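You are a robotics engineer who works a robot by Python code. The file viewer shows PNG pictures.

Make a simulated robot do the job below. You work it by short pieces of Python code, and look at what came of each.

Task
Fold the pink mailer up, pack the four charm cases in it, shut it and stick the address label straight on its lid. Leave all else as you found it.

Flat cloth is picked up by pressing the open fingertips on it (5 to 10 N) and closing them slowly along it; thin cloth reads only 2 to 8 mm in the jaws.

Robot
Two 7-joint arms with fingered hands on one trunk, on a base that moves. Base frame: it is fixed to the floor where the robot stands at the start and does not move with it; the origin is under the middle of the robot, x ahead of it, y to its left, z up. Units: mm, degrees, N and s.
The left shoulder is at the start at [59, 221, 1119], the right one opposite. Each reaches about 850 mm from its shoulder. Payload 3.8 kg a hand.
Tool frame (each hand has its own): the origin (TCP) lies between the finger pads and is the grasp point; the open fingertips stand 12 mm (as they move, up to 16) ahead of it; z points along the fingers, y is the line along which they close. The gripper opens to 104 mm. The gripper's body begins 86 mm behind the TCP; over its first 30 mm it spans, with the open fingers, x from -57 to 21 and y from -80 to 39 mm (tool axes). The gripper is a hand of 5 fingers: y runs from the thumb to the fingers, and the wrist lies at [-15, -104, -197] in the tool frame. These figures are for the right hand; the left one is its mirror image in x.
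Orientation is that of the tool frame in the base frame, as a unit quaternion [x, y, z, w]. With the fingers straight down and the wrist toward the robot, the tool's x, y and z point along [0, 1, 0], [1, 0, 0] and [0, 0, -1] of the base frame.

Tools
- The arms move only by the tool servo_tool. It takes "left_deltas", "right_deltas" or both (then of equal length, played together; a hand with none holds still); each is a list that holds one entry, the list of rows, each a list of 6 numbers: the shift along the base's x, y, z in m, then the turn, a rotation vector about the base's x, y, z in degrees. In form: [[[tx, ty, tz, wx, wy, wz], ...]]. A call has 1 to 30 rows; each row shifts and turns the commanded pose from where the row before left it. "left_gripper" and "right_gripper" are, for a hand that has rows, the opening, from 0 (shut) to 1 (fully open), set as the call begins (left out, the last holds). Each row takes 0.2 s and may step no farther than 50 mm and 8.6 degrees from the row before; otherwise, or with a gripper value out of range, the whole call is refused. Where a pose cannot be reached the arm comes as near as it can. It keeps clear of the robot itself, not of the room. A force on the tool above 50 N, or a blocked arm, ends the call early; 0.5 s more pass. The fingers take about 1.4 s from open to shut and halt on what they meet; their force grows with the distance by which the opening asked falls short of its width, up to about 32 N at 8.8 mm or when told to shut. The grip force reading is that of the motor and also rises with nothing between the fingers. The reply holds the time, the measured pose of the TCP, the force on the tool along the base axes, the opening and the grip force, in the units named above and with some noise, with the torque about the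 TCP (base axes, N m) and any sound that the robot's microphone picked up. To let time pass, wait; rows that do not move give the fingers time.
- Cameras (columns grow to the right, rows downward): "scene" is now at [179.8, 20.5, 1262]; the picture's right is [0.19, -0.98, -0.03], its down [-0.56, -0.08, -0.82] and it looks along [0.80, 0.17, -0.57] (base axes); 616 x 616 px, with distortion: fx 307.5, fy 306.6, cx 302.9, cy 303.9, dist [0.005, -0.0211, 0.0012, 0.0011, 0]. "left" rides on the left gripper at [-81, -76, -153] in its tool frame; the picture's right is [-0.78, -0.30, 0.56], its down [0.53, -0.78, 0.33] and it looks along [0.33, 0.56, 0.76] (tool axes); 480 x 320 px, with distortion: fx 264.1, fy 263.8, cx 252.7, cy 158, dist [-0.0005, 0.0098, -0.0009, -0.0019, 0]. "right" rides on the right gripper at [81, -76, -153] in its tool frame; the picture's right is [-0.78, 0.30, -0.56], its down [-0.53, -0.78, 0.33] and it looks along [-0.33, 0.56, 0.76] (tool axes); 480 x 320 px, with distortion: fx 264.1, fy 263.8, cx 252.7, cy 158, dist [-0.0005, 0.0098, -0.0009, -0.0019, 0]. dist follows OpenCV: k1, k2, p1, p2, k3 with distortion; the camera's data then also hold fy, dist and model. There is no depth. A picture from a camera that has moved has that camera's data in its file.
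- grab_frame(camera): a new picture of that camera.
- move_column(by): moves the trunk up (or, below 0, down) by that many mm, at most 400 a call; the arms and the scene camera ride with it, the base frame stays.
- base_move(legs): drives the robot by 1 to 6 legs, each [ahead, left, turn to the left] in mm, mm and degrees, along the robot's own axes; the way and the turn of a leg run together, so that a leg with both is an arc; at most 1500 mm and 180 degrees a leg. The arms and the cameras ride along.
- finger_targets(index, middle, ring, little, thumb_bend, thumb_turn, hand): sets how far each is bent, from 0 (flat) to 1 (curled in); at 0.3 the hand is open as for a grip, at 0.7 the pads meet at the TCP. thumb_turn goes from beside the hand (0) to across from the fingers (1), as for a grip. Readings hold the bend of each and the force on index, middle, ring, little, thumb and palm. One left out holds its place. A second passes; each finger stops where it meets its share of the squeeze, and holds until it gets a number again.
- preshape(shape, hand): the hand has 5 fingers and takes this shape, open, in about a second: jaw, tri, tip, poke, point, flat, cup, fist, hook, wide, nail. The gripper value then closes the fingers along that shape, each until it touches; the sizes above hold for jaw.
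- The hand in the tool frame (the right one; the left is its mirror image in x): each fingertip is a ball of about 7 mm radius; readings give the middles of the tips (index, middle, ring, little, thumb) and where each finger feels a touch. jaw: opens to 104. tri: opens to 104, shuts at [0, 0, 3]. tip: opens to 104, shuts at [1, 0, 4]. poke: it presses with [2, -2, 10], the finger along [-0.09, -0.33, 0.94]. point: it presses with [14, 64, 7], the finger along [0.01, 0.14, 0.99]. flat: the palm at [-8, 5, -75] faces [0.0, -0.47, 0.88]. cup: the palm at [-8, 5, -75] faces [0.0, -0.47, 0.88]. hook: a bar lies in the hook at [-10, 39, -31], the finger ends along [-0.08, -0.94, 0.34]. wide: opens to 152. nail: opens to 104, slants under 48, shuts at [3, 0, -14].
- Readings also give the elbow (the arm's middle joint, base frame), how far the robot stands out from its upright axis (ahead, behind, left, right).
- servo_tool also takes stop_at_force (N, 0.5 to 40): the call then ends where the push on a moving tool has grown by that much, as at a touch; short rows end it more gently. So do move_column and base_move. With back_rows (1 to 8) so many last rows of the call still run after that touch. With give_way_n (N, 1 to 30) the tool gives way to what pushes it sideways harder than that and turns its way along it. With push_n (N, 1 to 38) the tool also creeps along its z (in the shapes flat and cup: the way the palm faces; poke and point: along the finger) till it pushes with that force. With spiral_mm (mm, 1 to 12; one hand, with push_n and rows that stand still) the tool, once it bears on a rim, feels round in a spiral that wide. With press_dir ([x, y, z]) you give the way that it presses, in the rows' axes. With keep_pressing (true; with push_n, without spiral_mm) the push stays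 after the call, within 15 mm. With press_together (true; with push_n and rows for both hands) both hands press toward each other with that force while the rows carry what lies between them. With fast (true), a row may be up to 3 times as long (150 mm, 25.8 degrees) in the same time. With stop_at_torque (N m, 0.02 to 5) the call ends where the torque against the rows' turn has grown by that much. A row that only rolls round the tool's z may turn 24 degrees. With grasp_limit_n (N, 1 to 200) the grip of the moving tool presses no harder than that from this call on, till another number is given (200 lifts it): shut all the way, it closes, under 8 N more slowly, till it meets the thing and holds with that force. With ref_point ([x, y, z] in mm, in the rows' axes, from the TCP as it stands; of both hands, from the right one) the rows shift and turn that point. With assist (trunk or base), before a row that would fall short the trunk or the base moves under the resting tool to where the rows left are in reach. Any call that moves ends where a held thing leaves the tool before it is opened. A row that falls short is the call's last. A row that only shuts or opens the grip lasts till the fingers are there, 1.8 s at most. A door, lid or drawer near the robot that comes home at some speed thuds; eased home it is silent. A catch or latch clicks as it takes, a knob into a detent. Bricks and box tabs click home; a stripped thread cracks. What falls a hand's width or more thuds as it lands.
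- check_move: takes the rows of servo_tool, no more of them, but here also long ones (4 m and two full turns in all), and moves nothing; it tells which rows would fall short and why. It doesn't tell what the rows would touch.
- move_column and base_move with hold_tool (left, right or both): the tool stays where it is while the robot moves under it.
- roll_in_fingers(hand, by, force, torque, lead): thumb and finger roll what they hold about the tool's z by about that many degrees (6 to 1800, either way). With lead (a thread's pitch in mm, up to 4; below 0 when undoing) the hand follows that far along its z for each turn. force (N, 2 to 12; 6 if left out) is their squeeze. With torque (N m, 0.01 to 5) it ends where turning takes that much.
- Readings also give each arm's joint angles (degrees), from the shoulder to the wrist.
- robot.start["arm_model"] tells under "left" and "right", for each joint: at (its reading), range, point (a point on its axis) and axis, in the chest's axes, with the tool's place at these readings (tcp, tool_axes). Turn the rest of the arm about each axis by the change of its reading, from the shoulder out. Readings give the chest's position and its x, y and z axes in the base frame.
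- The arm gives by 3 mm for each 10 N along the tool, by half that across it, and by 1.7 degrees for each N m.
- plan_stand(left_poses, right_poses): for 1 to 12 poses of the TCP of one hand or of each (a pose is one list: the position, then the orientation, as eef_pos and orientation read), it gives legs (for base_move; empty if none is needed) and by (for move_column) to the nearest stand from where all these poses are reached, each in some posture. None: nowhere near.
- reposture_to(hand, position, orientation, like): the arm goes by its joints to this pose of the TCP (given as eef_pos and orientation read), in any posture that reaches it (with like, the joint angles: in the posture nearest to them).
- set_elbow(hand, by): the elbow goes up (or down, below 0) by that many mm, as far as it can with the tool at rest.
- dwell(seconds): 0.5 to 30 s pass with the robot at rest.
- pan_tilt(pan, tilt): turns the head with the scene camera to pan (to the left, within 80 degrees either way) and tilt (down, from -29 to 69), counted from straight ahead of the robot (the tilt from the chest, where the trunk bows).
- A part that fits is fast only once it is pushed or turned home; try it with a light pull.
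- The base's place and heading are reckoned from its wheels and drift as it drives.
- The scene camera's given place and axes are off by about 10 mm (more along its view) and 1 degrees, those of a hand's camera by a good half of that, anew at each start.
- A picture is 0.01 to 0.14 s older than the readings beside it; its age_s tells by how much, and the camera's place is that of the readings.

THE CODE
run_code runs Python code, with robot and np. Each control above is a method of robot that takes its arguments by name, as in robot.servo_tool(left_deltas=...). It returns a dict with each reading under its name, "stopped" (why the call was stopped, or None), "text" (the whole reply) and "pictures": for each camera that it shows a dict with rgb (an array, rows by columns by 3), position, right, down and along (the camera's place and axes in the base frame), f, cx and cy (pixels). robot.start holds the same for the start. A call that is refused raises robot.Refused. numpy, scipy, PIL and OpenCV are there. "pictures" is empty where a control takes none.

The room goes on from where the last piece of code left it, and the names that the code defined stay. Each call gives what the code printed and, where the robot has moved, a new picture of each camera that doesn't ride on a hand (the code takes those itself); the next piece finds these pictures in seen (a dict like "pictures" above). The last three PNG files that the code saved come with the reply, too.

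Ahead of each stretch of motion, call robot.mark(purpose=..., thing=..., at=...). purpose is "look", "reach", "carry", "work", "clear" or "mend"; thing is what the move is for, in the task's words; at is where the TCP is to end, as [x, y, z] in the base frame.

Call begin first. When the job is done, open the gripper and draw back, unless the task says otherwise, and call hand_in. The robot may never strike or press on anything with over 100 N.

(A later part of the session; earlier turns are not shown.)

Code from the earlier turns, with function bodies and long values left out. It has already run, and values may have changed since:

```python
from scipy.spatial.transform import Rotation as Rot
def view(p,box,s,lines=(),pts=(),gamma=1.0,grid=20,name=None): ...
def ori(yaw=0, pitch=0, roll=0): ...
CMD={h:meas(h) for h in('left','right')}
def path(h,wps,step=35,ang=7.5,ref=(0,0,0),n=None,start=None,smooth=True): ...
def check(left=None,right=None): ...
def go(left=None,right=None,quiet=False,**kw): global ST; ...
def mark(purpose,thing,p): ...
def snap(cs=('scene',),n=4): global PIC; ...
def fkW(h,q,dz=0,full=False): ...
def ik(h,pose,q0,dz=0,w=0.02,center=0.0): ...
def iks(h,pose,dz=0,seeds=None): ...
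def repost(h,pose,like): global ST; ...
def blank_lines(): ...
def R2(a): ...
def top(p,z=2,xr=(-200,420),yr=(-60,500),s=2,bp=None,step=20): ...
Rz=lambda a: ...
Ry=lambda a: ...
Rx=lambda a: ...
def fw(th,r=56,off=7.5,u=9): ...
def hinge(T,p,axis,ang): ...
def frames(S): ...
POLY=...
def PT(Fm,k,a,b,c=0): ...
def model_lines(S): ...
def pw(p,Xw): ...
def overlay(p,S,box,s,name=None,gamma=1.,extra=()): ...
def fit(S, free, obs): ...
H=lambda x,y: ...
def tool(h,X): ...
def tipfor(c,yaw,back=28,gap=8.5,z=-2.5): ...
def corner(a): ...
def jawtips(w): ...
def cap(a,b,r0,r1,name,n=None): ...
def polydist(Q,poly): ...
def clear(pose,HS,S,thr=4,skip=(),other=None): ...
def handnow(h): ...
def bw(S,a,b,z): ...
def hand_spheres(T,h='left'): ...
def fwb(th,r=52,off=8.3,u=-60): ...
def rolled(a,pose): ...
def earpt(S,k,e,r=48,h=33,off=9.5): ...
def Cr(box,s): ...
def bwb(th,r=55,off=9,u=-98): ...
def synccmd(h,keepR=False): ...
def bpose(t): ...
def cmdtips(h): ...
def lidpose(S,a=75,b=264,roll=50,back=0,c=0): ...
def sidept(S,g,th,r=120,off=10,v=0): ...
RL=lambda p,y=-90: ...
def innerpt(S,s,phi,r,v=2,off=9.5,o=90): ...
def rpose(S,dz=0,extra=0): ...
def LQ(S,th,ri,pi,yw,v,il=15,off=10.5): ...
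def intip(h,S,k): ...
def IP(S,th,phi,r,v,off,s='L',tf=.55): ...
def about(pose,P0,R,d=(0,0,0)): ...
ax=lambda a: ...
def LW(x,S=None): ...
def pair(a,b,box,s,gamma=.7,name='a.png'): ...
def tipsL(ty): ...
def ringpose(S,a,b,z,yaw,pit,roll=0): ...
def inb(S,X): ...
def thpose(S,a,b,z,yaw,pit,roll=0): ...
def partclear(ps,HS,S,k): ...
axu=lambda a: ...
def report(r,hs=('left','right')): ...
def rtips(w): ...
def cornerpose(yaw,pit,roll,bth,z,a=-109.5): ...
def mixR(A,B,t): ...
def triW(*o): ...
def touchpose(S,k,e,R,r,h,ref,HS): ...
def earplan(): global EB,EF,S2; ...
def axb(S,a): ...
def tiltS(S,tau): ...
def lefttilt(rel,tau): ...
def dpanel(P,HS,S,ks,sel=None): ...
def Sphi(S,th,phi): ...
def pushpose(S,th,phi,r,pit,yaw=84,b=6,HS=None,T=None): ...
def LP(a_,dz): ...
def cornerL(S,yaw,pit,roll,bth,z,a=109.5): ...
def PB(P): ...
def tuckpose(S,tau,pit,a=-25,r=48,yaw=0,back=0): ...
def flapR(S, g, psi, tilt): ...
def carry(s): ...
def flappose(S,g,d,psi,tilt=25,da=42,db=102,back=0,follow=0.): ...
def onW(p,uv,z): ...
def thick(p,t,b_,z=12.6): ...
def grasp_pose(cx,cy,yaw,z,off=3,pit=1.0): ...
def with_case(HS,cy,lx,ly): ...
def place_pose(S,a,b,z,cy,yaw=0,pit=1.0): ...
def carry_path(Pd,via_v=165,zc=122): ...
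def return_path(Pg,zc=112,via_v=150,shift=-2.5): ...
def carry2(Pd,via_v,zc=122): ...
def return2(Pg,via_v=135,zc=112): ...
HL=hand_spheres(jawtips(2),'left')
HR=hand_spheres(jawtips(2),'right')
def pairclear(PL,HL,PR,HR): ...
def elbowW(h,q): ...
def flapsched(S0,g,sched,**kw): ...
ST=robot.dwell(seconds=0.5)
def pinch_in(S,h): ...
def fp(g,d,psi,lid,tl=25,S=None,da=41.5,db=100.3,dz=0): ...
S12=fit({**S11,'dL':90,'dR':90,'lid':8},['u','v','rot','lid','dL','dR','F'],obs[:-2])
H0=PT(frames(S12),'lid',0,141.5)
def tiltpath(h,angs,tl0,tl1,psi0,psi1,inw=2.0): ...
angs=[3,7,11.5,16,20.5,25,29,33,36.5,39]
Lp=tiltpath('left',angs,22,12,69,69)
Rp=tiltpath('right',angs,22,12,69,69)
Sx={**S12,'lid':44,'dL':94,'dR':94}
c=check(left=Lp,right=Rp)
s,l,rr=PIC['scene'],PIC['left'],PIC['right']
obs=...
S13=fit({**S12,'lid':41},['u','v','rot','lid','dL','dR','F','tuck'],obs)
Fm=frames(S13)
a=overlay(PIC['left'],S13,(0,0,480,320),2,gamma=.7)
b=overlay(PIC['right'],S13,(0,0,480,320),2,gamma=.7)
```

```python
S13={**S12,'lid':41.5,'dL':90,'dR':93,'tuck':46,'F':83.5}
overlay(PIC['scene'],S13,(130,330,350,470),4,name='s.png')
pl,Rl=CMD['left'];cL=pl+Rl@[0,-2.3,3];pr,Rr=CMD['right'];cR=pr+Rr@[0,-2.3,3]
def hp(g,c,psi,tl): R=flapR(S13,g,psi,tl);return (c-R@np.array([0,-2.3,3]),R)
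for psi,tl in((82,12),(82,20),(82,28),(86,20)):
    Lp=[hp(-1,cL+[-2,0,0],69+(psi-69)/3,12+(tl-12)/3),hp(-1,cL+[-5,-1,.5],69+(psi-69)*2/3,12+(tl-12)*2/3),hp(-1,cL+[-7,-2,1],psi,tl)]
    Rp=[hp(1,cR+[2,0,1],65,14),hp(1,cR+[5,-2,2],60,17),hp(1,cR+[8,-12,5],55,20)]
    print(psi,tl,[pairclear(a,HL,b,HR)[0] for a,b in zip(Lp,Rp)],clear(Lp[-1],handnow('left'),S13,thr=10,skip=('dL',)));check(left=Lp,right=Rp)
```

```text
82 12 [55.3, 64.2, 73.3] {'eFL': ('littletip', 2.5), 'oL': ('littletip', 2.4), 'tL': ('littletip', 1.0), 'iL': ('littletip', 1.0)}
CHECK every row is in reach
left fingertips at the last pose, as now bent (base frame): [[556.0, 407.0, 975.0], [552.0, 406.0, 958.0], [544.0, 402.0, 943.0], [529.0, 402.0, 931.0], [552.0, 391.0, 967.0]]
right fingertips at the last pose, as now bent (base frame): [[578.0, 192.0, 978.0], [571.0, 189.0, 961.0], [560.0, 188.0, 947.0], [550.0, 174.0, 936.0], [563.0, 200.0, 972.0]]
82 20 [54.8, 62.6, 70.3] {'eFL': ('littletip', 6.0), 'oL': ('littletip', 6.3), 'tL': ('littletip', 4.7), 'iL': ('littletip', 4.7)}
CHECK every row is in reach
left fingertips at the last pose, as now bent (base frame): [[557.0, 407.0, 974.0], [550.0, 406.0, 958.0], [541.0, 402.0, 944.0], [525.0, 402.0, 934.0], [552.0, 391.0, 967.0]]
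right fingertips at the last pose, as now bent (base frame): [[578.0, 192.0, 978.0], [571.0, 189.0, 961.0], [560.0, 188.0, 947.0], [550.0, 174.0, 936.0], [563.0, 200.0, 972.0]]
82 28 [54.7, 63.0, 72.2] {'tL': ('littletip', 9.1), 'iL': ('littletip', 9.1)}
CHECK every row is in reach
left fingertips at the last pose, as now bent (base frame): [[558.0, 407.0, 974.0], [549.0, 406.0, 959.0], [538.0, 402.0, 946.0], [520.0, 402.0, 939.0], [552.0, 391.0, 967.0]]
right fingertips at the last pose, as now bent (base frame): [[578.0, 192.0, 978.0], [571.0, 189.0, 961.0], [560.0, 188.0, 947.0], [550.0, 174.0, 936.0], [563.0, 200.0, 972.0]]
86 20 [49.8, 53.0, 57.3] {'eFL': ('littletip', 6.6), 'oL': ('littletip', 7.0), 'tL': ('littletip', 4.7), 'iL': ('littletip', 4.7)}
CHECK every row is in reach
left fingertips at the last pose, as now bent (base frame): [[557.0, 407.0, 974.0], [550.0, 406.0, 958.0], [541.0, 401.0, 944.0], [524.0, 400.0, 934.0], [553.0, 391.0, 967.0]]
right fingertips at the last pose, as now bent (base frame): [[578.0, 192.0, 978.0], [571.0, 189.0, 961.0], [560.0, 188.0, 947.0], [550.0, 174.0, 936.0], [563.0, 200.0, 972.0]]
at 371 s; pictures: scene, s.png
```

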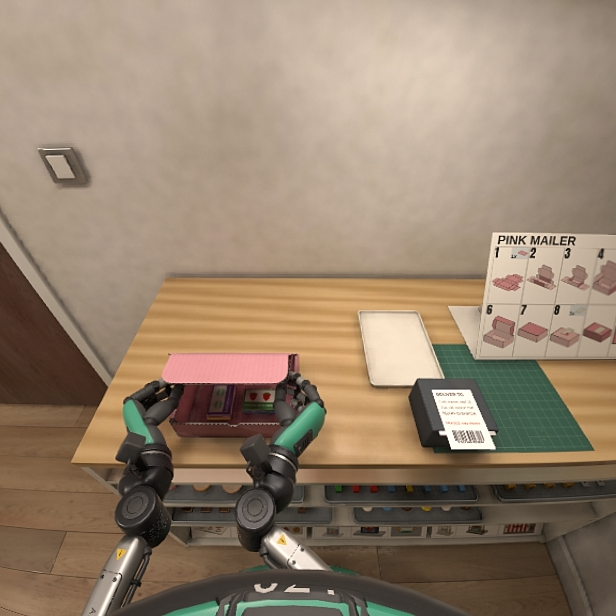

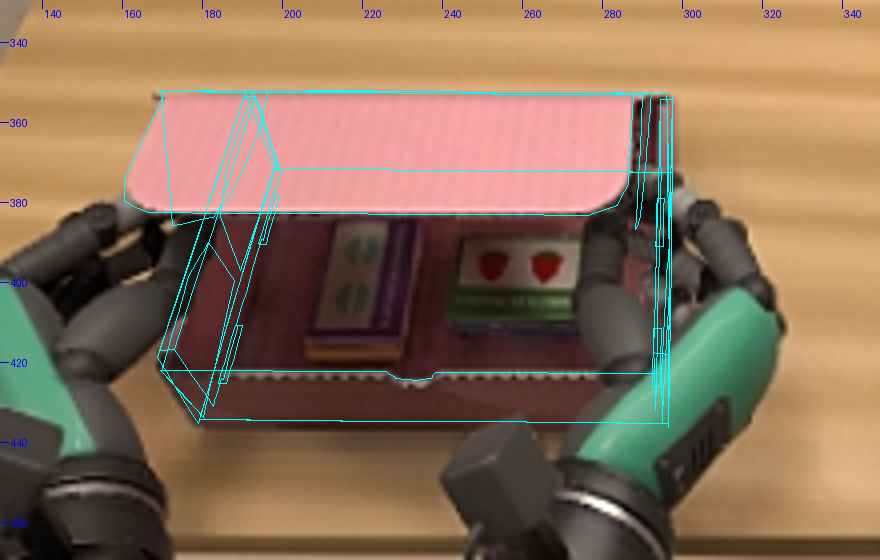

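```python
import itertools,time
Sa={**S13,'dL':86,'dR':86};Sb={**Sa,'lid':75,'tuck':100}
FA,FB=frames(Sa),frames(Sb)
def mind(X,r,Fm,ks):
    d=np.full(len(X),1e9)
    for k in ks:
        T=Fm[k];d=np.minimum(d,polydist((X-T[:3,3])@T[:3,:3],POLY[k])-r-.9)
    return d
R0=flapR(S13,-1,82,13);res=[];t0=time.time()
qn=np.array([25,66,-46,86,-28,22,162.])
for w in(2,32,70):
  P,rad,nm=hand_spheres(jawtips(w),'left');tip=np.array(['tip' in n for n in nm]);T=jawtips(w)
  for yaw in range(-90,31,15):
    for pit in(-20,0,20):
      for roll in(0,-25,-45,-65):
        R=ori(yaw,pit,roll)
        for a_ in(-98,-75):
            ref=T[0] if w>10 else np.array([0,-3,3.])
            p=bw(Sa,a_,120,54)-R@ref;X=p+P@R.T
            TB=FA['B'];n=-TB[:3,2]
            d=mind(X,rad,FA,['B'])
            for it in range(4):
                dd=d[tip&(X[:,1]>Sa['v']+77)].min() if (tip&(X[:,1]>Sa['v']+77)).any() else 0
                p=p-[0,dd,0];X=p+P@R.T;d=mind(X,rad,FA,['B'])
            i=d.argmin()
            if not tip[i] or abs(d[i])>1:continue
            near=np.linalg.norm(X-X[i],axis=1)<24
            o=min(mind(X[~near],rad[~near],FA,['B','lid','oL','tL','dL','tuck']).min(),(X[:,2]-rad).min())
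            if o<4:continue
            ang=np.degrees(Rot.from_matrix(R@R0.T).magnitude())
            res.append((round(ang),w,yaw,pit,roll,a_,str(nm[i]),round(o,1),inb(Sa,X[i])[0].round().tolist(),p,R))
res.sort(key=lambda x:x[0]);print(len(res),time.time()-t0)
for x in res[:30]:
    q,e=ik('left',(x[-2],x[-1]),qn,center=2.);print(x[:-2],q.round(),round(e,1))
```

```text
236 3.844959020614624
(98, 32, -30, 20, -45, -98, 'thumbtip', np.float64(10.5), [-115.0, 83.0, 38.0]) [ 36.  42. -54.  50. -34.  47. 123.] 0.0
(100, 2, 30, -20, 0, -98, 'thumbtip', np.float64(11.4), [-92.0, 86.0, 69.0]) [  93.   38. -147.   74.   -9.    9.  172.] 96.6
(100, 2, 30, -20, 0, -75, 'thumbtip', np.float64(4.6), [-69.0, 86.0, 69.0]) [ 52.  35. -67.  76.  45. -76.  70.] 0.0
(100, 32, 30, -20, 0, -98, 'thumbtip', np.float64(13.3), [-81.0, 86.0, 70.0]) [ 53.  36. -65.  75.  46. -76.  67.] 0.0
(100, 32, 30, -20, 0, -75, 'thumbtip', np.float64(13.3), [-58.0, 86.0, 70.0]) [ 54.  34. -66.  75.  45. -77.  69.] 0.0
(105, 32, -30, 20, -25, -98, 'thumbtip', np.float64(10.2), [-119.0, 80.0, 36.0]) [ 34.  52. -58.  71. -44.  27. 123.] 0.0
(108, 2, -45, 20, -65, -98, 'thumbtip', np.float64(14.2), [-115.0, 85.0, 55.0]) [ 50.  24. -59.  11. -33.  79. 125.] 23.8
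(108, 32, -45, 20, -65, -98, 'thumbtip', np.float64(8.9), [-121.0, 76.0, 41.0]) [ 50.  26. -62.  11. -29.  78. 124.] 29.6
(108, 70, -45, 20, -65, -98, 'indextip', np.float64(9.4), [-98.0, 84.0, 52.0]) [ 46.  27. -56.  11. -33.  85. 122.] 11.1
(112, 2, -30, 0, -65, -98, 'thumbtip', np.float64(14.4), [-115.0, 85.0, 58.0]) [ 53.  24. -61.  11. -39.  79. 133.] 24.4
(112, 32, -45, 20, -45, -75, 'thumbtip', np.float64(12.1), [-114.0, 84.0, 45.0]) [ 52.  24. -59.  13. -39.  73. 113.] 2.7
(112, 32, -30, 0, -65, -75, 'thumbtip', np.float64(9.4), [-115.0, 85.0, 53.0]) [ 53.  23. -61.  11. -39.  77. 133.] 29.4
(112, 70, -45, 20, -45, -98, 'indextip', np.float64(8.4), [-98.0, 84.0, 52.0]) [ 38.  42. -56.  43. -36.  65. 117.] 0.0
(112, 70, -30, 0, -65, -98, 'indextip', np.float64(9.8), [-98.0, 84.0, 52.0]) [ 50.  27. -60.  11. -39.  85. 130.] 9.6
(115, 70, -30, 0, -45, -98, 'indextip', np.float64(11.8), [-98.0, 84.0, 52.0]) [ 45.  47. -66.  53. -44.  59. 136.] 0.0
(116, 2, -15, -20, -65, -98, 'thumbtip', np.float64(12.4), [-115.0, 85.0, 60.0]) [ 54.  23. -52.  11. -55.  81. 141.] 30.2
(116, 32, -15, -20, -65, -75, 'thumbtip', np.float64(8.9), [-110.0, 85.0, 58.0]) [ 54.  22. -53.  11. -55.  79. 141.] 34.4
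(116, 70, -15, -20, -65, -98, 'indextip', np.float64(7.5), [-98.0, 84.0, 52.0]) [ 53.  27. -66.  11. -41.  86. 137.] 14.3
(118, 32, -45, 20, -25, -98, 'indextip', np.float64(4.8), [-98.0, 84.0, 52.0]) [ 35.  50. -55.  65. -44.  45. 114.] 0.0
(118, 32, -15, -20, -45, -75, 'thumbtip', np.float64(21.2), [-112.0, 86.0, 71.0]) [ 61.  21. -72.  13. -53.  74. 144.] 2.6
(118, 70, -45, 20, -25, -98, 'indextip', np.float64(5.1), [-98.0, 84.0, 52.0]) [ 32.  52. -53.  66. -43.  46. 112.] 0.0
(118, 70, -15, -20, -45, -98, 'indextip', np.float64(11.0), [-98.0, 84.0, 52.0]) [ 54.  45. -75.  50. -49.  64. 152.] 0.0
(120, 70, -30, 0, -25, -98, 'indextip', np.float64(9.4), [-98.0, 84.0, 52.0]) [ 48.  58. -73.  77. -63.  39. 149.] 0.0
(122, 32, -15, -20, -25, -98, 'thumbtip', np.float64(18.0), [-121.0, 77.0, 65.0]) [ 64.  42. -85.  56. -70.  54. 169.] 0.0
(122, 32, -15, -20, -25, -75, 'thumbtip', np.float64(17.3), [-101.0, 85.0, 72.0]) [ 65.  39. -86.  54. -70.  53. 171.] 0.1
(122, 70, -15, -20, -25, -98, 'indextip', np.float64(13.4), [-98.0, 84.0, 52.0]) [  75.   53. -105.   74.  -60.   44.  172.] 0.1
(123, 2, -60, 20, -65, -98, 'thumbtip', np.float64(12.7), [-109.0, 85.0, 53.0]) [ 54.  24. -63.  11. -38.  84. 123.] 48.0
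(123, 32, -60, 20, -65, -98, 'indextip', np.float64(7.0), [-98.0, 84.0, 52.0]) [ 52.  25. -60.  11. -40.  87. 122.] 44.3
(123, 32, -60, 20, -65, -75, 'thumbtip', np.float64(8.9), [-108.0, 84.0, 41.0]) [ 53.  23. -62.  11. -38.  82. 123.] 54.7
(123, 70, -60, 20, -65, -98, 'indextip', np.float64(9.4), [-98.0, 84.0, 52.0]) [ 51.  27. -60.  11. -40.  89. 121.] 41.4
at 371 s; pictures: none, as the robot has not moved
```

```python
from scipy.optimize import brentq
WO=56
TR=rtips(WO)
def corner(S,lid,tau,a=-55,r=44,gap=.5,off=0.,T=None,yaw=0):
    # right hand astride the lid/tuck fold: thumb ball on the tuck, finger balls just over the lid
    T=TR if T is None else T;Fm=frames({**S,'lid':lid,'tuck':tau});X=PT(Fm,'tuck',a,285+r,-(7.6+off));TL=Fm['lid']
    def f(pit):
        R=ori(S['rot']+yaw,pit,0);Y=X+R@((T[0]+T[1])/2-T[4]);return -((Y-TL[:3,3])@TL[:3,2])-7.6-gap-off
    pit=brentq(f,-70,70);R=ori(S['rot']+yaw,pit,0);return (X-R@T[4],R),pit
Sa={**S13,'dL':86,'dR':86}
for lid,tau in((41.5,46),(41.5,62),(44,80),(52,100),(62,102),(74,100)):
    P,pit=corner(Sa,lid,tau);S={**Sa,'lid':lid,'tuck':tau}
    print(lid,tau,round(pit,1),P[0].round(1),'tip',inb(S,PT(frames(S),'tuck',0,349)).round(1),partclear(P,hand_spheres(jawtips(WO),'right'),S,'lid'),partclear(P,hand_spheres(jawtips(WO),'right'),S,'tuck'),partclear(P,hand_spheres(jawtips(WO),'right'),S,'F'))
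Ph,pit=corner(Sa,41.5,46,off=12)
H56=hand_spheres(jawtips(WO),'right')
Lp=[hp(-1,cL+[-1,0,0],72,12),hp(-1,cL+[-3.5,-1,.3],76,12.5),hp(-1,cL+[-6,-1.5,.7],80,13),hp(-1,cL+[-7,-2,1],83,13)]
st=hp(1,cR+[5,-6,4],60,17)
Rp=[hp(1,cR+[0,0,1],67,13),hp(1,cR+[2,-1,2],64,15),st]
w2=hp(1,cR+[22,-32,14],48,26);w3=hp(1,cR+[66,-42,52],30,45)
Rp+=path('right',[w2,w3,(np.array([455,75,232.]),mixR(w3[1],Ph[1],.45)),(np.array([345,98,232.]),mixR(w3[1],Ph[1],.85)),(Ph[0]+[10,2,12],Ph[1]),Ph],step=[22,34,42,42,36,12],start=st,ang=8)
print(len(Rp),Ph[0])
HLn=handnow('left')
for i,x in enumerate(Rp):
    l_=Lp[min(i,3)];c=clear(x,H56,Sa,thr=12);print(i,x[0].round(),c,pairclear(l_,HLn,x,H56))
check(left=Lp,right=Rp)
```

```text
41.5 46 -22.4 [251.4 108.4 184.2] tip [[  0.  -74.8 188.1]] {np.str_('indextip'): -0.0, np.str_('middletip'): 0.4, np.str_('ringtip'): 3.7} {np.str_('thumbtip'): -0.8} {}
41.5 62 -13.7 [251.4 107.9 177.2] tip [[  0.  -74.2 170.3]] {np.str_('indextip'): 0.0, np.str_('middletip'): 0.4, np.str_('ringtip'): 3.5} {np.str_('thumbtip'): -0.8} {}
44 80 -4.0 [251.4 106.4 163.7] tip [[  0.  -71.2 145. ]] {np.str_('indextip'): 0.0, np.str_('littletip'): 11.2, np.str_('middletip'): 0.4, np.str_('ringtip'): 3.2} {np.str_('thumbtip'): -0.8} {}
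52 100 7.1 [251.4 103.7 138.8] tip [[  0.  -63.7 108.9]] {np.str_('indextip'): 0.0, np.str_('littletip'): 10.6, np.str_('middletip'): 0.4, np.str_('ringtip'): 3.1} {np.str_('thumbtip'): -0.8} {}
62 102 17.0 [251.4  94.6 119.3] tip [[  0.  -66.5  83. ]] {np.str_('indextip'): 0.0, np.str_('littletip'): 10.6, np.str_('middletip'): 0.4, np.str_('ringtip'): 3.1} {np.str_('thumbtip'): -0.8} {}
74 100 29.1 [251.3  85.2  95.8] tip [[ -0.  -68.7  53.2]] {np.str_('indextip'): 0.0, np.str_('littletip'): 10.6, np.str_('middletip'): 0.4, np.str_('ringtip'): 3.1} {np.str_('thumbtip'): -0.8} {np.str_('thumb'): 10.4, np.str_('thumbtip'): 1.1}
19 [251.39510455 110.22608737 198.21544602]
0 [403. 107. 118.] {} (49.8, 'wrist', 'wrist')
1 [405. 107. 120.] {} (50.4, 'wrist', 'wrist')
2 [408. 102. 122.] {} (56.6, 'wrist', 'wrist')
3 [416.  86. 126.] {} (79.6, 'wrist', 'wrist')
4 [425.  77. 132.] {} (110.4, 'wrist', 'wrist')
5 [440.  73. 141.] {} (138.4, 'wrist', 'thumb')
6 [456.  70. 153.] {} (152.2, 'wrist', 'thumb')
7 [467.  68. 166.] {} (163.5, 'wrist', 'thumb')
8 [468.  68. 182.] {} (169.0, 'wrist', 'thumb')
9 [465.  70. 204.] {} (172.5, 'camera', 'thumb')
10 [461.  72. 224.] {} (169.9, 'camera', 'thumbtip')
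11 [454.  75. 232.] {} (167.0, 'camera', 'thumbtip')
12 [430.  81. 232.] {} (150.4, 'camera', 'thumb')
13 [389.  90. 232.] {} (122.2, 'camera', 'thumb')
14 [348.  97. 232.] {} (100.7, 'camera', 'thumb')
15 [310. 105. 227.] {} (88.7, 'camera', 'thumb')
16 [274. 111. 217.] {} (83.9, 'thumb', 'thumbtip')
17 [257. 112. 207.] {} (70.9, 'thumb', 'thumbtip')
18 [251. 110. 198.] {'lid': ('indextip', 12.0), 'tuck': ('thumbtip', 11.2)} (60.7, 'thumb', 'thumbtip')
CHECK every row is in reach
left fingertips at the last pose, as now bent (base frame): [[556.0, 407.0, 975.0], [551.0, 406.0, 958.0], [544.0, 402.0, 943.0], [529.0, 402.0, 931.0], [552.0, 391.0, 967.0]]
right fingertips at the last pose, as now bent (base frame): [[566.0, 360.0, 1041.0], [566.0, 342.0, 1043.0], [563.0, 325.0, 1049.0], [571.0, 310.0, 1059.0], [552.0, 351.0, 1049.0]]
at 371 s; pictures: scene
```

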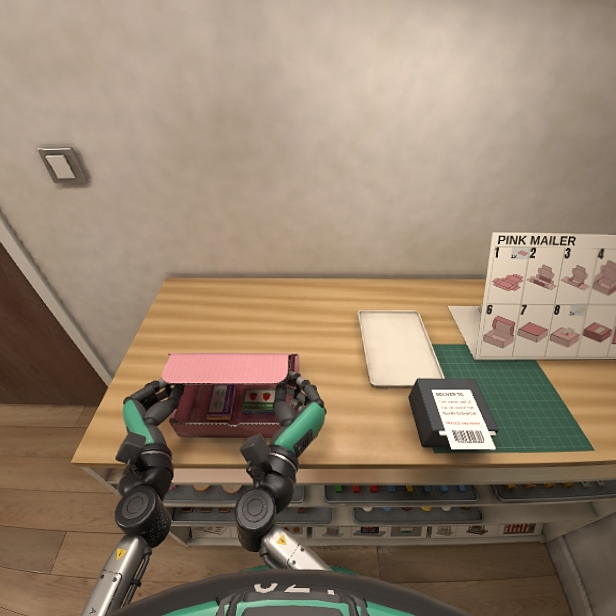

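```python
mark('reach','lid and tuck flap of the pink mailer',Ph[0])
r=go(left=Lp,right=Rp[:9],right_gripper=WO/152,left_gripper=0,grasp_limit_n=11)
print(ST['left_torque'])
snap(('scene','right','left'),4)
overlay(PIC['scene'],Sa,(130,330,350,470),4,name='s.png')
a=overlay(PIC['left'],Sa,(0,0,480,320),2,gamma=.7);b=overlay(PIC['right'],Sa,(0,0,480,320),2,gamma=.7)
a.save('l.png');b.save('r.png')
```

```text
t 372.8 stopped: None
  > left_touch: [[-6.3, -1.4, 4.7], [10.2, -0.7, 3.2], -, -, [0.2, -4.5, 2.2]]
  > left joints allow a turn about the tool's z of: [260.0, -30.0]
  > right joints allow a turn about the tool's z of: [60.0, -350.0]
left W [200.9 104.4 121.5] err [-0.7 -1.2  2.3] [ 0.2 -0.2 -0.1] F [-0.5 -0.   3.3] w 0.3 ff [8.2, 2.6, 0.0, 0.0, 9.9, 0.1] q [-30   3 -14 114 -87 -45 171]
right W [467.6  68.3 180.4] err [-0.3 -0.1 -1.3] [-0.1  0.3 -0.3] F [-0.3  0.   0.1] w 56.0 ff [0.1, 0.0, 0.0, 0.1, 0.0, 0.1] q [  2  38 -42 138  -7 -70 102]
[0.03, -0.04, -0.01]
at 373 s; pictures: scene, s.png, l.png, r.png
```

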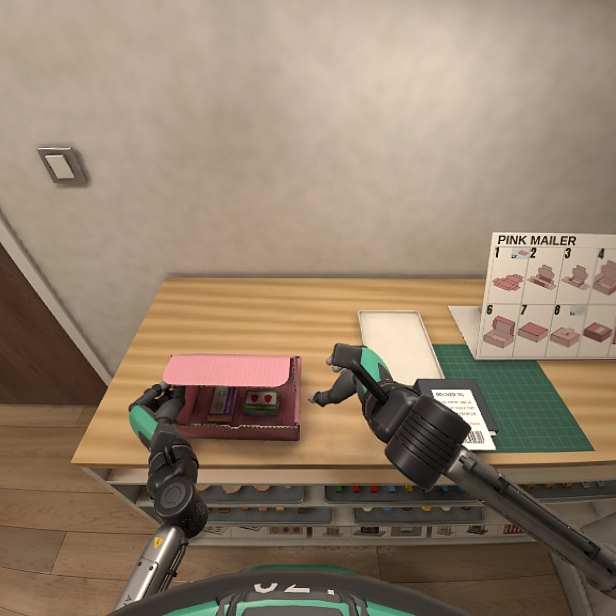

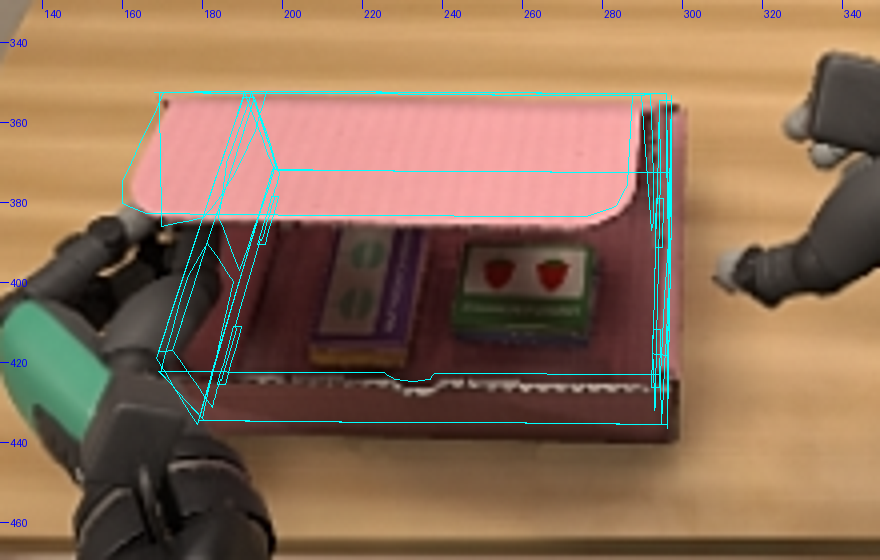

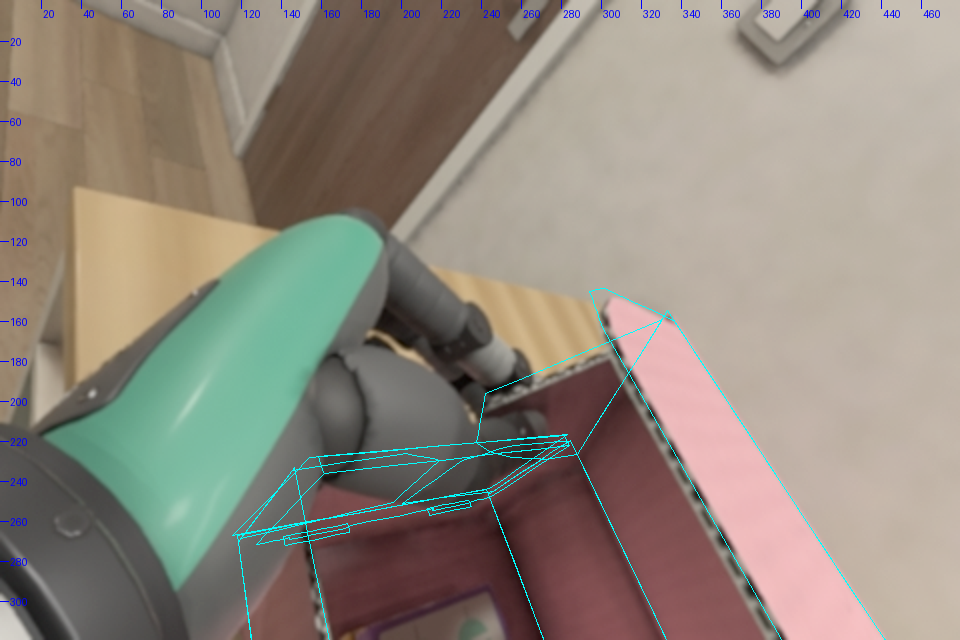

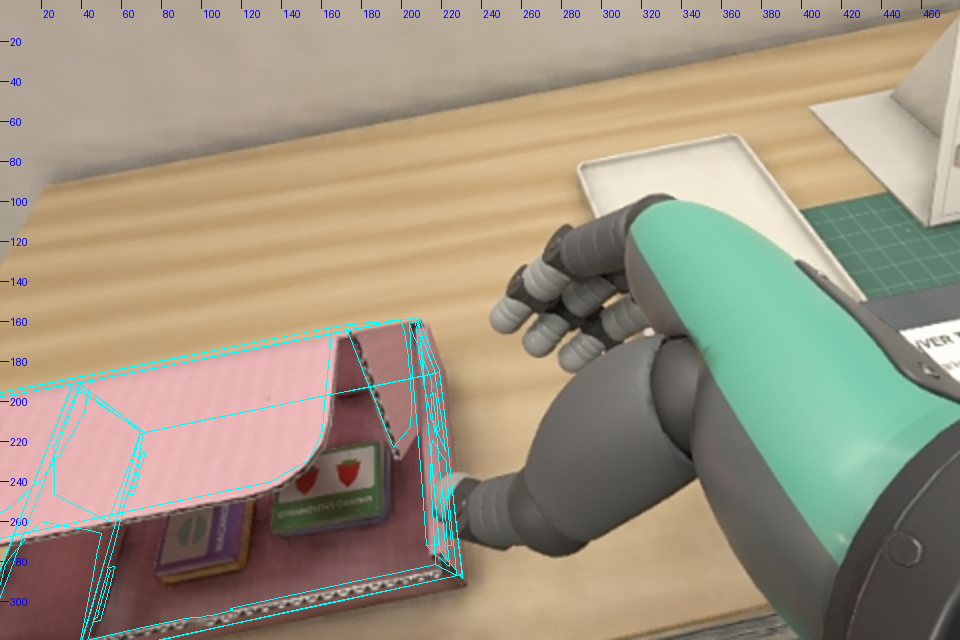

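```python
view(PIC['scene'],(150,340,315,450),6,grid=10,name='s.png',gamma=.8)
view(PIC['right'],(90,145,250,310),6,grid=10,gamma=.7,name='r.png')
```

```text
at 373 s; pictures: s.png, r.png
```

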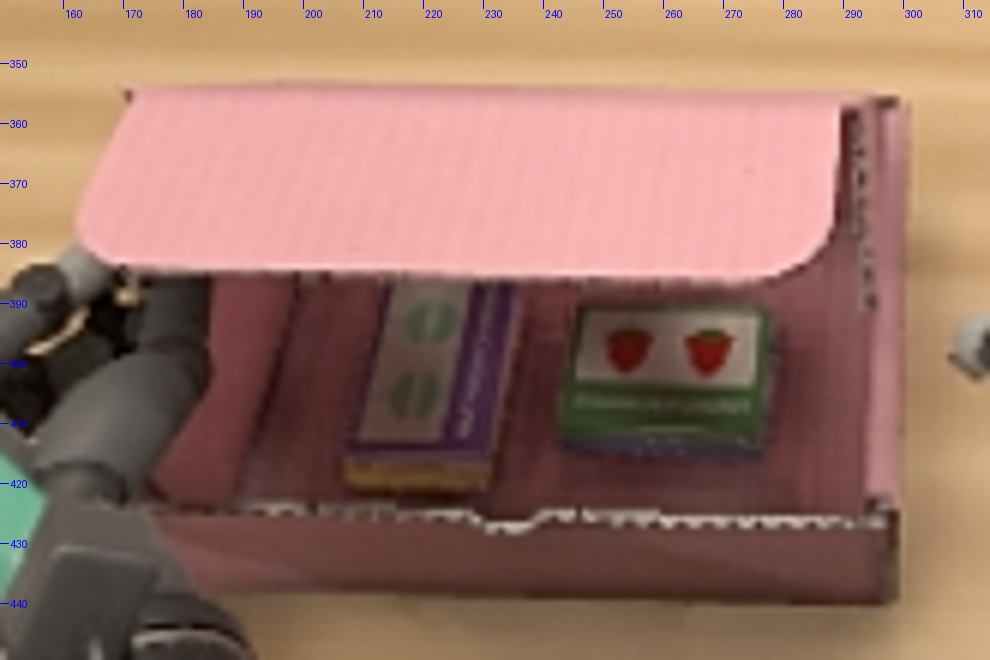

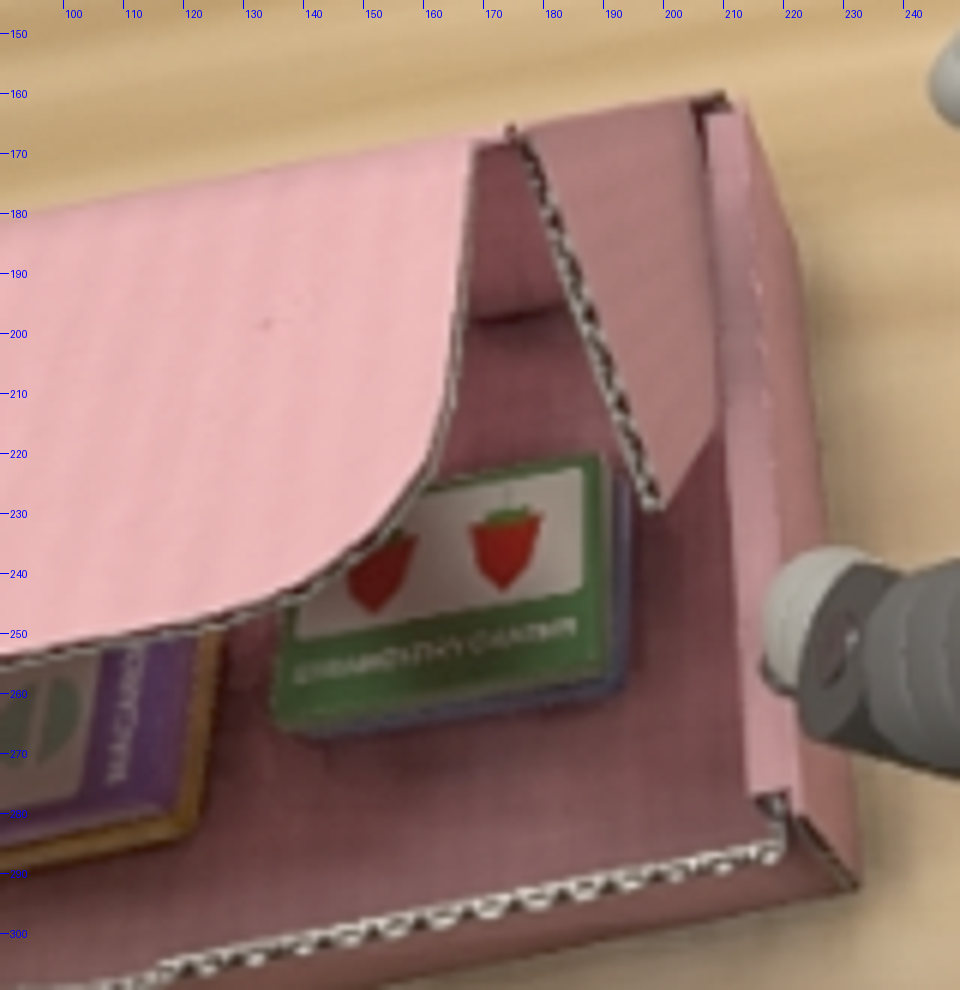

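```python
s,l,rr=PIC['scene'],PIC['left'],PIC['right']
obs=[(s,'F',0,-131.5,234,427.3),(s,'F',112.5,-142.5,297.3,426.3),(s,'floor',115.5,-74,298.7,439.3),(s,'lid',-104,285,170.7,355),(s,'lid',104,285,291.5,357),(s,'B',112.5,141.5,298.7,356.2),
 (rr,'lid',104,285,175,166),(rr,'dR',163,258,198.3,228.7),(s,'dR',163,258,294,390.5),(rr,'B',112.5,141.5,210,160.3),(rr,'F',112.5,-142.5,219.5,287),(rr,'floor',115.5,-74,232.3,292),
 (s,'tuck',-80,349,174,384.3),(s,'tuck',80,349,276,386.5)]
S14=fit(Sa,['u','v','rot','lid','dR','F','tuck'],obs)
Fm=frames(S14);print([ (np.array(o[4:])-pw(o[0],PT(Fm,*o[1:4]))[0]).round(1).tolist() for o in obs])
overlay(PIC['scene'],S14,(130,330,350,470),4,name='s.png');overlay(PIC['right'],S14,(0,130,280,320),3,gamma=.7,name='r.png')
```

```text
rms 0.92 {'u': 310.7, 'v': 124.0, 'rot': -0.9, 'lid': 41.5, 'dR': 87.6, 'F': 83.5, 'tuck': 47.1}
[[-0.3, 0.3], [1.0, 0.1], [0.6, 0.4], [0.6, 1.2], [-0.7, 1.0], [0.2, 1.2], [-0.4, -0.4], [-0.3, 0.2], [0.7, 0.7], [-0.9, -0.1], [-1.3, -0.0], [-1.6, -0.0], [3.0, -0.8], [1.2, -0.5]]
at 373 s; pictures: s.png, r.png
```

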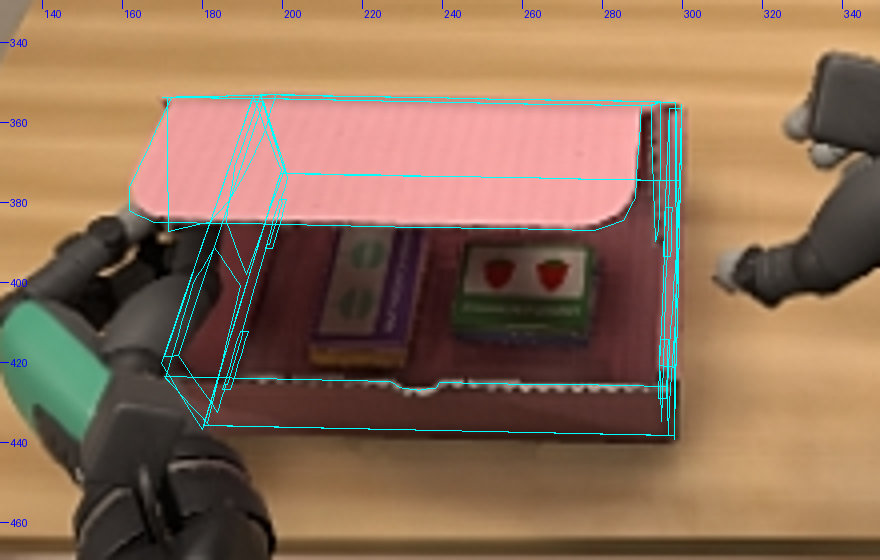

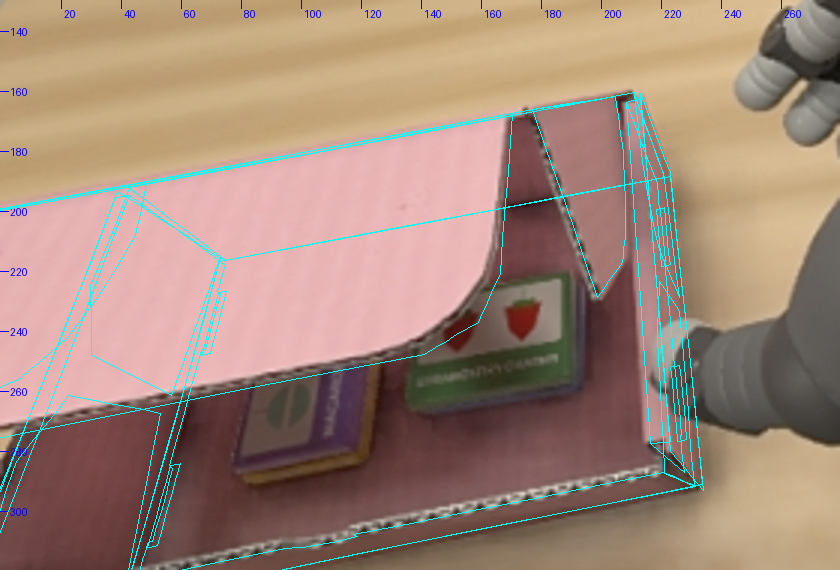

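```python
S14={**S14,'tuck':46,'dL':86}
TR=np.array(ST['right_fingertips'],float);print(TR)
Ph,_=corner(S14,41.5,48,off=11,r=43);P1,_=corner(S14,41.5,52,off=3,r=43);P2,_=corner(S14,42,58,r=43);P3,_=corner(S14,42.5,62,r=43)
p,R=CMD['right']
Rp=path('right',[(np.array([460,72,222.]),mixR(R,Ph[1],.36)),(np.array([425,80,230.]),mixR(R,Ph[1],.56)),(np.array([345,95,228.]),mixR(R,Ph[1],.85)),(Ph[0]+[12,2,11],Ph[1]),Ph],step=[36,42,42,36,14],ang=8)+[P1,P2,P3]
Hn=handnow('right');HLn=handnow('left')
for i,x in enumerate(Rp):print(i,x[0].round(),clear(x,Hn,S14,thr=14),pairclear(CMD['left'],HLn,x,Hn))
c=check(right=Rp)
if 'every row' in c['text'] and not any(clear(x,Hn,S14,thr=8) for x in Rp[:-4]):
    r=go(right=Rp)
    print(ST['left_contact_force'],ST['left_finger forces'])
    snap(('scene','right','left'),4)
    Sx={**S14,'lid':42.5,'tuck':62}
    overlay(PIC['scene'],Sx,(130,330,350,470),4,name='s.png')
    a=overlay(PIC['left'],Sx,(0,0,480,320),2,gamma=.7);b=overlay(PIC['right'],Sx,(0,0,480,320),2,gamma=.7)
    a.save('l.png');b.save('r.png')
```

```text
[[  6.6  34.8   3.4]
 [-11.1  34.5   4.5]
 [-26.8  36.2   0. ]
 [-42.4  36.8 -12.1]
 [  0.2 -35.8   2.5]]
0 [467.  69. 201.] {} (173.8, 'wrist', 'thumbtip')
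1 [463.  71. 216.] {} (171.9, 'camera', 'thumb')
2 [456.  73. 225.] {} (167.6, 'camera', 'thumb')
3 [429.  79. 230.] {} (147.7, 'camera', 'thumb')
4 [395.  86. 230.] {} (123.7, 'camera', 'thumb')
5 [355.  93. 228.] {} (100.7, 'camera', 'thumb')
6 [319. 100. 224.] {} (87.1, 'camera', 'thumb')
7 [284. 107. 214.] {} (83.7, 'camera', 'thumb')
8 [264. 109. 205.] {} (68.7, 'thumb', 'thumbtip')
9 [256. 107. 196.] {'lid': ('middletip', 10.6), 'tuck': ('thumbtip', 8.6)} (57.6, 'thumb', 'thumbtip')
10 [256. 106. 185.] {'lid': ('middletip', 2.6), 'tuck': ('thumbtip', -2.4)} (47.4, 'thumb', 'thumbtip')
11 [256. 104. 178.] {'lid': ('middletip', -1.4), 'tuck': ('thumbtip', -5.6)} (39.3, 'thumb', 'thumbtip')
12 [256. 104. 175.] {'lid': ('middletip', -2.4), 'tuck': ('thumbtip', -8.2)} (35.4, 'thumb', 'thumbtip')
CHECK every row is in reach
right fingertips at the last pose, as now bent (base frame): [[588.0, 357.0, 1014.0], [590.0, 340.0, 1014.0], [593.0, 324.0, 1017.0], [599.0, 310.0, 1029.0], [520.0, 343.0, 1030.0]]
t 375.8 stopped: None
  > left_touch: [[-6.6, -1.3, 4.7], [11.8, -1.4, 2.5], -, -, [-0.5, -3.6, 2.1]]
  > right_touch: [-, -, -, -, [-0.7, -33.2, 8.2]]
  > right joints allow a turn about the tool's z of: [40.0, -130.0]
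right W [255.7 103.3 177.1] err [ 0.1 -0.3  1.9] [-0.   0.1 -0.4] F [0.9 0.8 1.6] w 55.8 ff [0.1, 0.0, 0.1, 0.0, 2.1, 0.1] q [ 69  -5 -83  81  43 -92  83]
[-0.8, 0.6, -0.7] [8.4, 2.6, 0.0, 0.0, 10.1, 0.0]
at 376 s; pictures: scene, s.png, l.png, r.png
```

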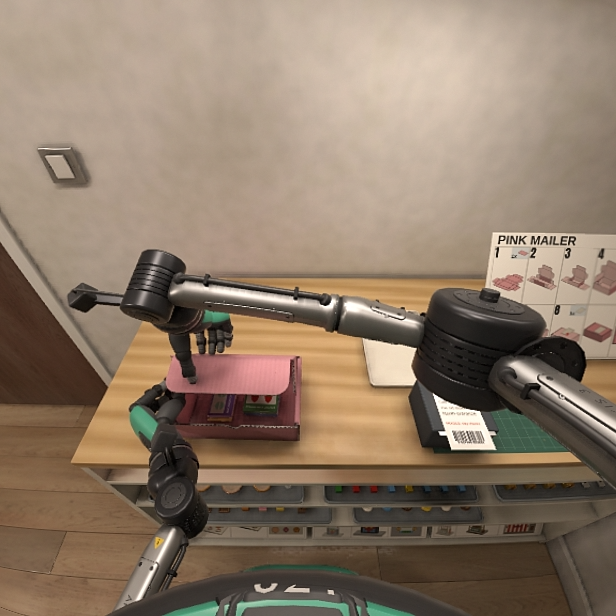

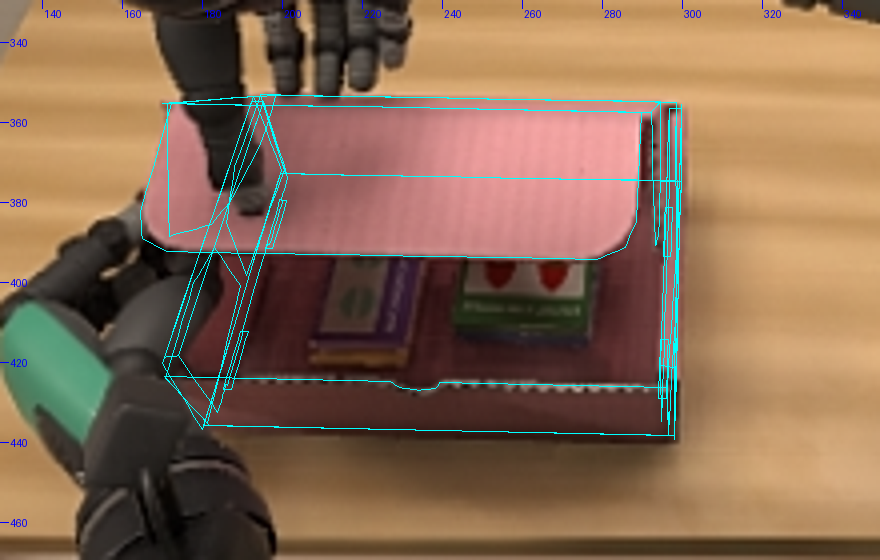

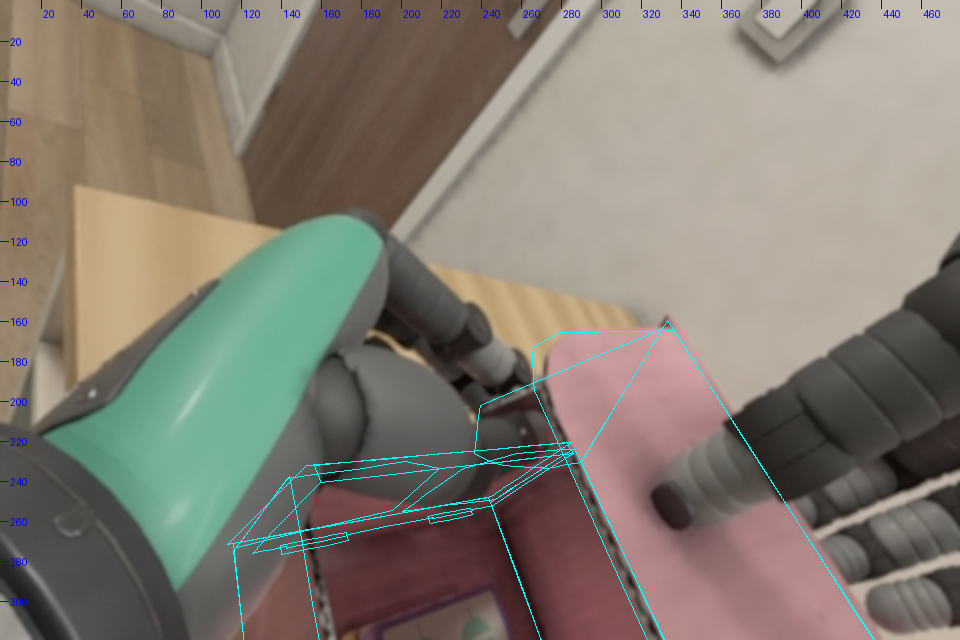

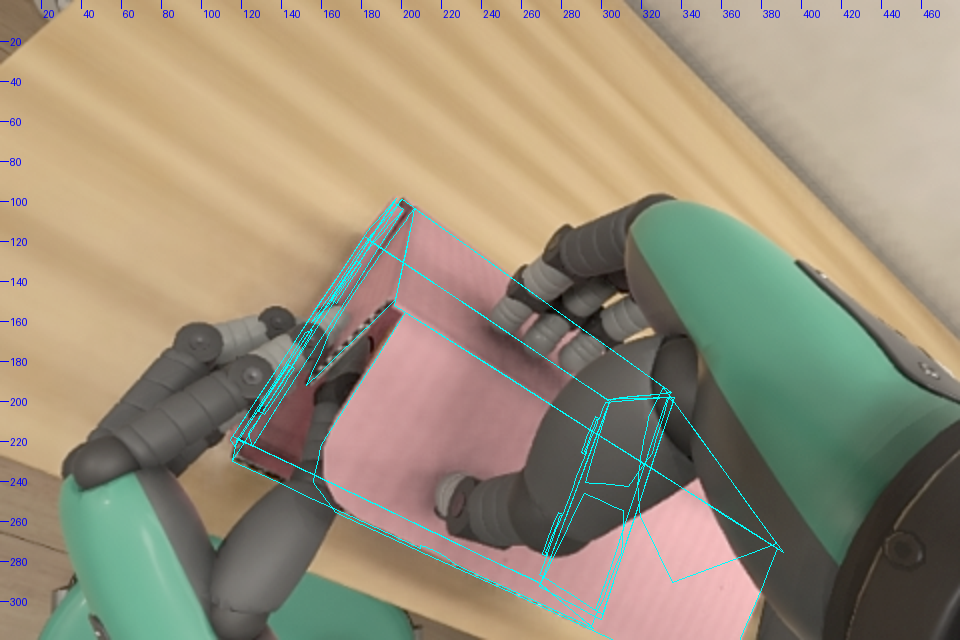

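```python
Sx={**S14,'lid':42.5,'tuck':62};Sy={**S14,'lid':74,'tuck':100}
WB=70;HB=hand_spheres(jawtips(WB),'left');TB_=jawtips(WB)
def backstop(S,a=-95,z=56,gap=1.,yaw=-32,pit=5,roll=-32):
    R=ori(S['rot']+yaw,pit,roll);X=PT(frames(S),'B',a,73+z-1.5,-(7.9+gap));return (X-R@TB_[0],R)
for kw in(dict(),dict(yaw=-35,pit=0,roll=-25),dict(yaw=-40,pit=5,roll=-30),dict(a=-90,yaw=-40,pit=5,roll=-30),dict(a=-90,yaw=-45,pit=0,roll=-25)):
    Pb=backstop(Sx,**kw);print(kw,Pb[0].round(),partclear(Pb,HB,Sx,'B'),partclear(Pb,HB,Sx,'oL'),partclear(Pb,HB,Sx,'lid'),partclear(Pb,HB,Sx,'dL'),clear(Pb,HB,None,thr=20),pairclear(Pb,HB,CMD['right'],Hn),pairclear(Pb,HB,corner(S14,74,100)[0],Hn))
    print('   ',ik('left',Pb,qn,center=2.)[0].round())
```

```text
{} [190. 178.  52.] {np.str_('index'): 8.1, np.str_('indextip'): 1.0, np.str_('middletip'): 9.3} {np.str_('middletip'): 11.7} {np.str_('index'): 8.1, np.str_('indextip'): 6.1} {np.str_('index'): 9.0, np.str_('indextip'): 7.7} {} (89.0, 'camera', 'palm') (89.8, 'thumb', 'indextip')
    [ 43.  55. -67.  72. -51.  43. 138.]
{'yaw': -35, 'pit': 0, 'roll': -25} [187. 181.  56.] {np.str_('index'): 8.4, np.str_('indextip'): 1.0, np.str_('middletip'): 10.4} {} {np.str_('index'): 8.4, np.str_('indextip'): 6.1} {np.str_('index'): 10.3, np.str_('indextip'): 8.6} {} (70.1, 'camera', 'palm') (92.0, 'thumb', 'indextip')
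    [ 48.  55. -71.  73. -62.  45. 144.]
{'yaw': -40, 'pit': 5, 'roll': -30} [185. 182.  53.] {np.str_('index'): 8.3, np.str_('indextip'): 1.0, np.str_('middletip'): 11.1} {} {np.str_('index'): 8.3, np.str_('indextip'): 6.2} {np.str_('index'): 9.7, np.str_('indextip'): 8.2} {} (91.6, 'palm', 'index') (99.9, 'thumb', 'indextip')
    [ 45.  51. -66.  65. -53.  52. 132.]
{'a': -90, 'yaw': -40, 'pit': 5, 'roll': -30} [190. 182.  53.] {np.str_('index'): 8.3, np.str_('indextip'): 1.0, np.str_('middletip'): 11.1} {} {np.str_('index'): 8.3, np.str_('indextip'): 6.2} {np.str_('indextip'): 10.9} {} (88.1, 'palm', 'index') (95.6, 'thumb', 'indextip')
    [ 45.  51. -66.  65. -53.  51. 132.]
{'a': -90, 'yaw': -45, 'pit': 0, 'roll': -25} [187. 187.  56.] {np.str_('index'): 8.5, np.str_('indextip'): 1.0} {} {np.str_('index'): 8.5, np.str_('indextip'): 6.2} {} {} (78.9, 'camera', 'palm') (100.6, 'indextip', 'indextip')
    [ 51.  49. -70.  63. -61.  56. 133.]
at 376 s; pictures: none, as the robot has not moved
```

```python
kwB=dict(a=-88,z=55,yaw=-38,pit=5,roll=-30)
Pb=backstop(Sx,gap=1.5,**kwB);Pb0=backstop(Sx,gap=12,**kwB)
print(partclear(Pb,HB,Sx,'oL'))
pl,Rl=CMD['left'];cL=pl+Rl@[0,-2.3,3]
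S13=S14
s0=hp(-1,cL+[-2,-3,1.5],81,14);s1=hp(-1,cL+[-8,-14,3],76,16)
w2=hp(-1,cL+[-30,-34,5],62,22);w3=hp(-1,cL+[-70,-26,4],40,32)
Lp=[s0,s1]+path('left',[w2,w3,(np.array([112,135,108.]),mixR(w3[1],Pb[1],.5)),(np.array([140,190,78.]),mixR(w3[1],Pb[1],.88)),(Pb0[0]+[-14,2,5],Pb[1]),Pb0],step=[24,32,40,40,28,12],start=s1,ang=8)
print(len(Lp))
for i,x in enumerate(Lp):print(i,x[0].round(),clear(x,HB,Sx,thr=14),pairclear(x,HB,CMD['right'],Hn))
c=check(left=Lp+[Pb])
```

```text
{}
19
0 [199. 103. 121.] {} (33.2, 'thumb', 'thumbtip')
1 [193.  92. 122.] {} (38.7, 'thumb', 'thumbtip')
2 [182.  79. 124.] {} (48.0, 'thumb', 'thumbtip')
3 [170.  73. 125.] {} (59.2, 'thumbtip', 'thumbtip')
4 [156.  74. 125.] {} (71.5, 'thumbtip', 'thumbtip')
5 [142.  78. 124.] {} (85.4, 'thumbtip', 'thumbtip')
6 [131.  82. 124.] {} (92.6, 'camera', 'camera')
7 [125.  88. 123.] {} (92.8, 'camera', 'camera')
8 [120.  97. 121.] {} (92.8, 'camera', 'camera')
9 [116. 108. 117.] {} (92.9, 'camera', 'camera')
10 [113. 121. 113.] {} (93.5, 'camera', 'camera')
11 [112. 133. 109.] {} (94.8, 'camera', 'camera')
12 [114. 147. 103.] {} (95.6, 'camera', 'camera')
13 [119. 165.  96.] {} (96.5, 'camera', 'camera')
14 [128. 181.  88.] {} (99.0, 'camera', 'camera')
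15 [140. 190.  78.] {} (101.7, 'camera', 'camera')
16 [163. 193.  64.] {} (100.9, 'camera', 'camera')
17 [184. 194.  54.] {'B': ('indextip', 13.5)} (93.2, 'camera', 'palm')
18 [194. 192.  51.] {'B': ('indextip', 12.0)} (84.4, 'camera', 'palm')
CHECK every row is in reach
left fingertips at the last pose, as now bent (base frame): [[624.0, 410.0, 902.0], [633.0, 423.0, 894.0], [637.0, 438.0, 888.0], [647.0, 455.0, 891.0], [616.0, 421.0, 898.0]]
at 376 s; pictures: scene
```

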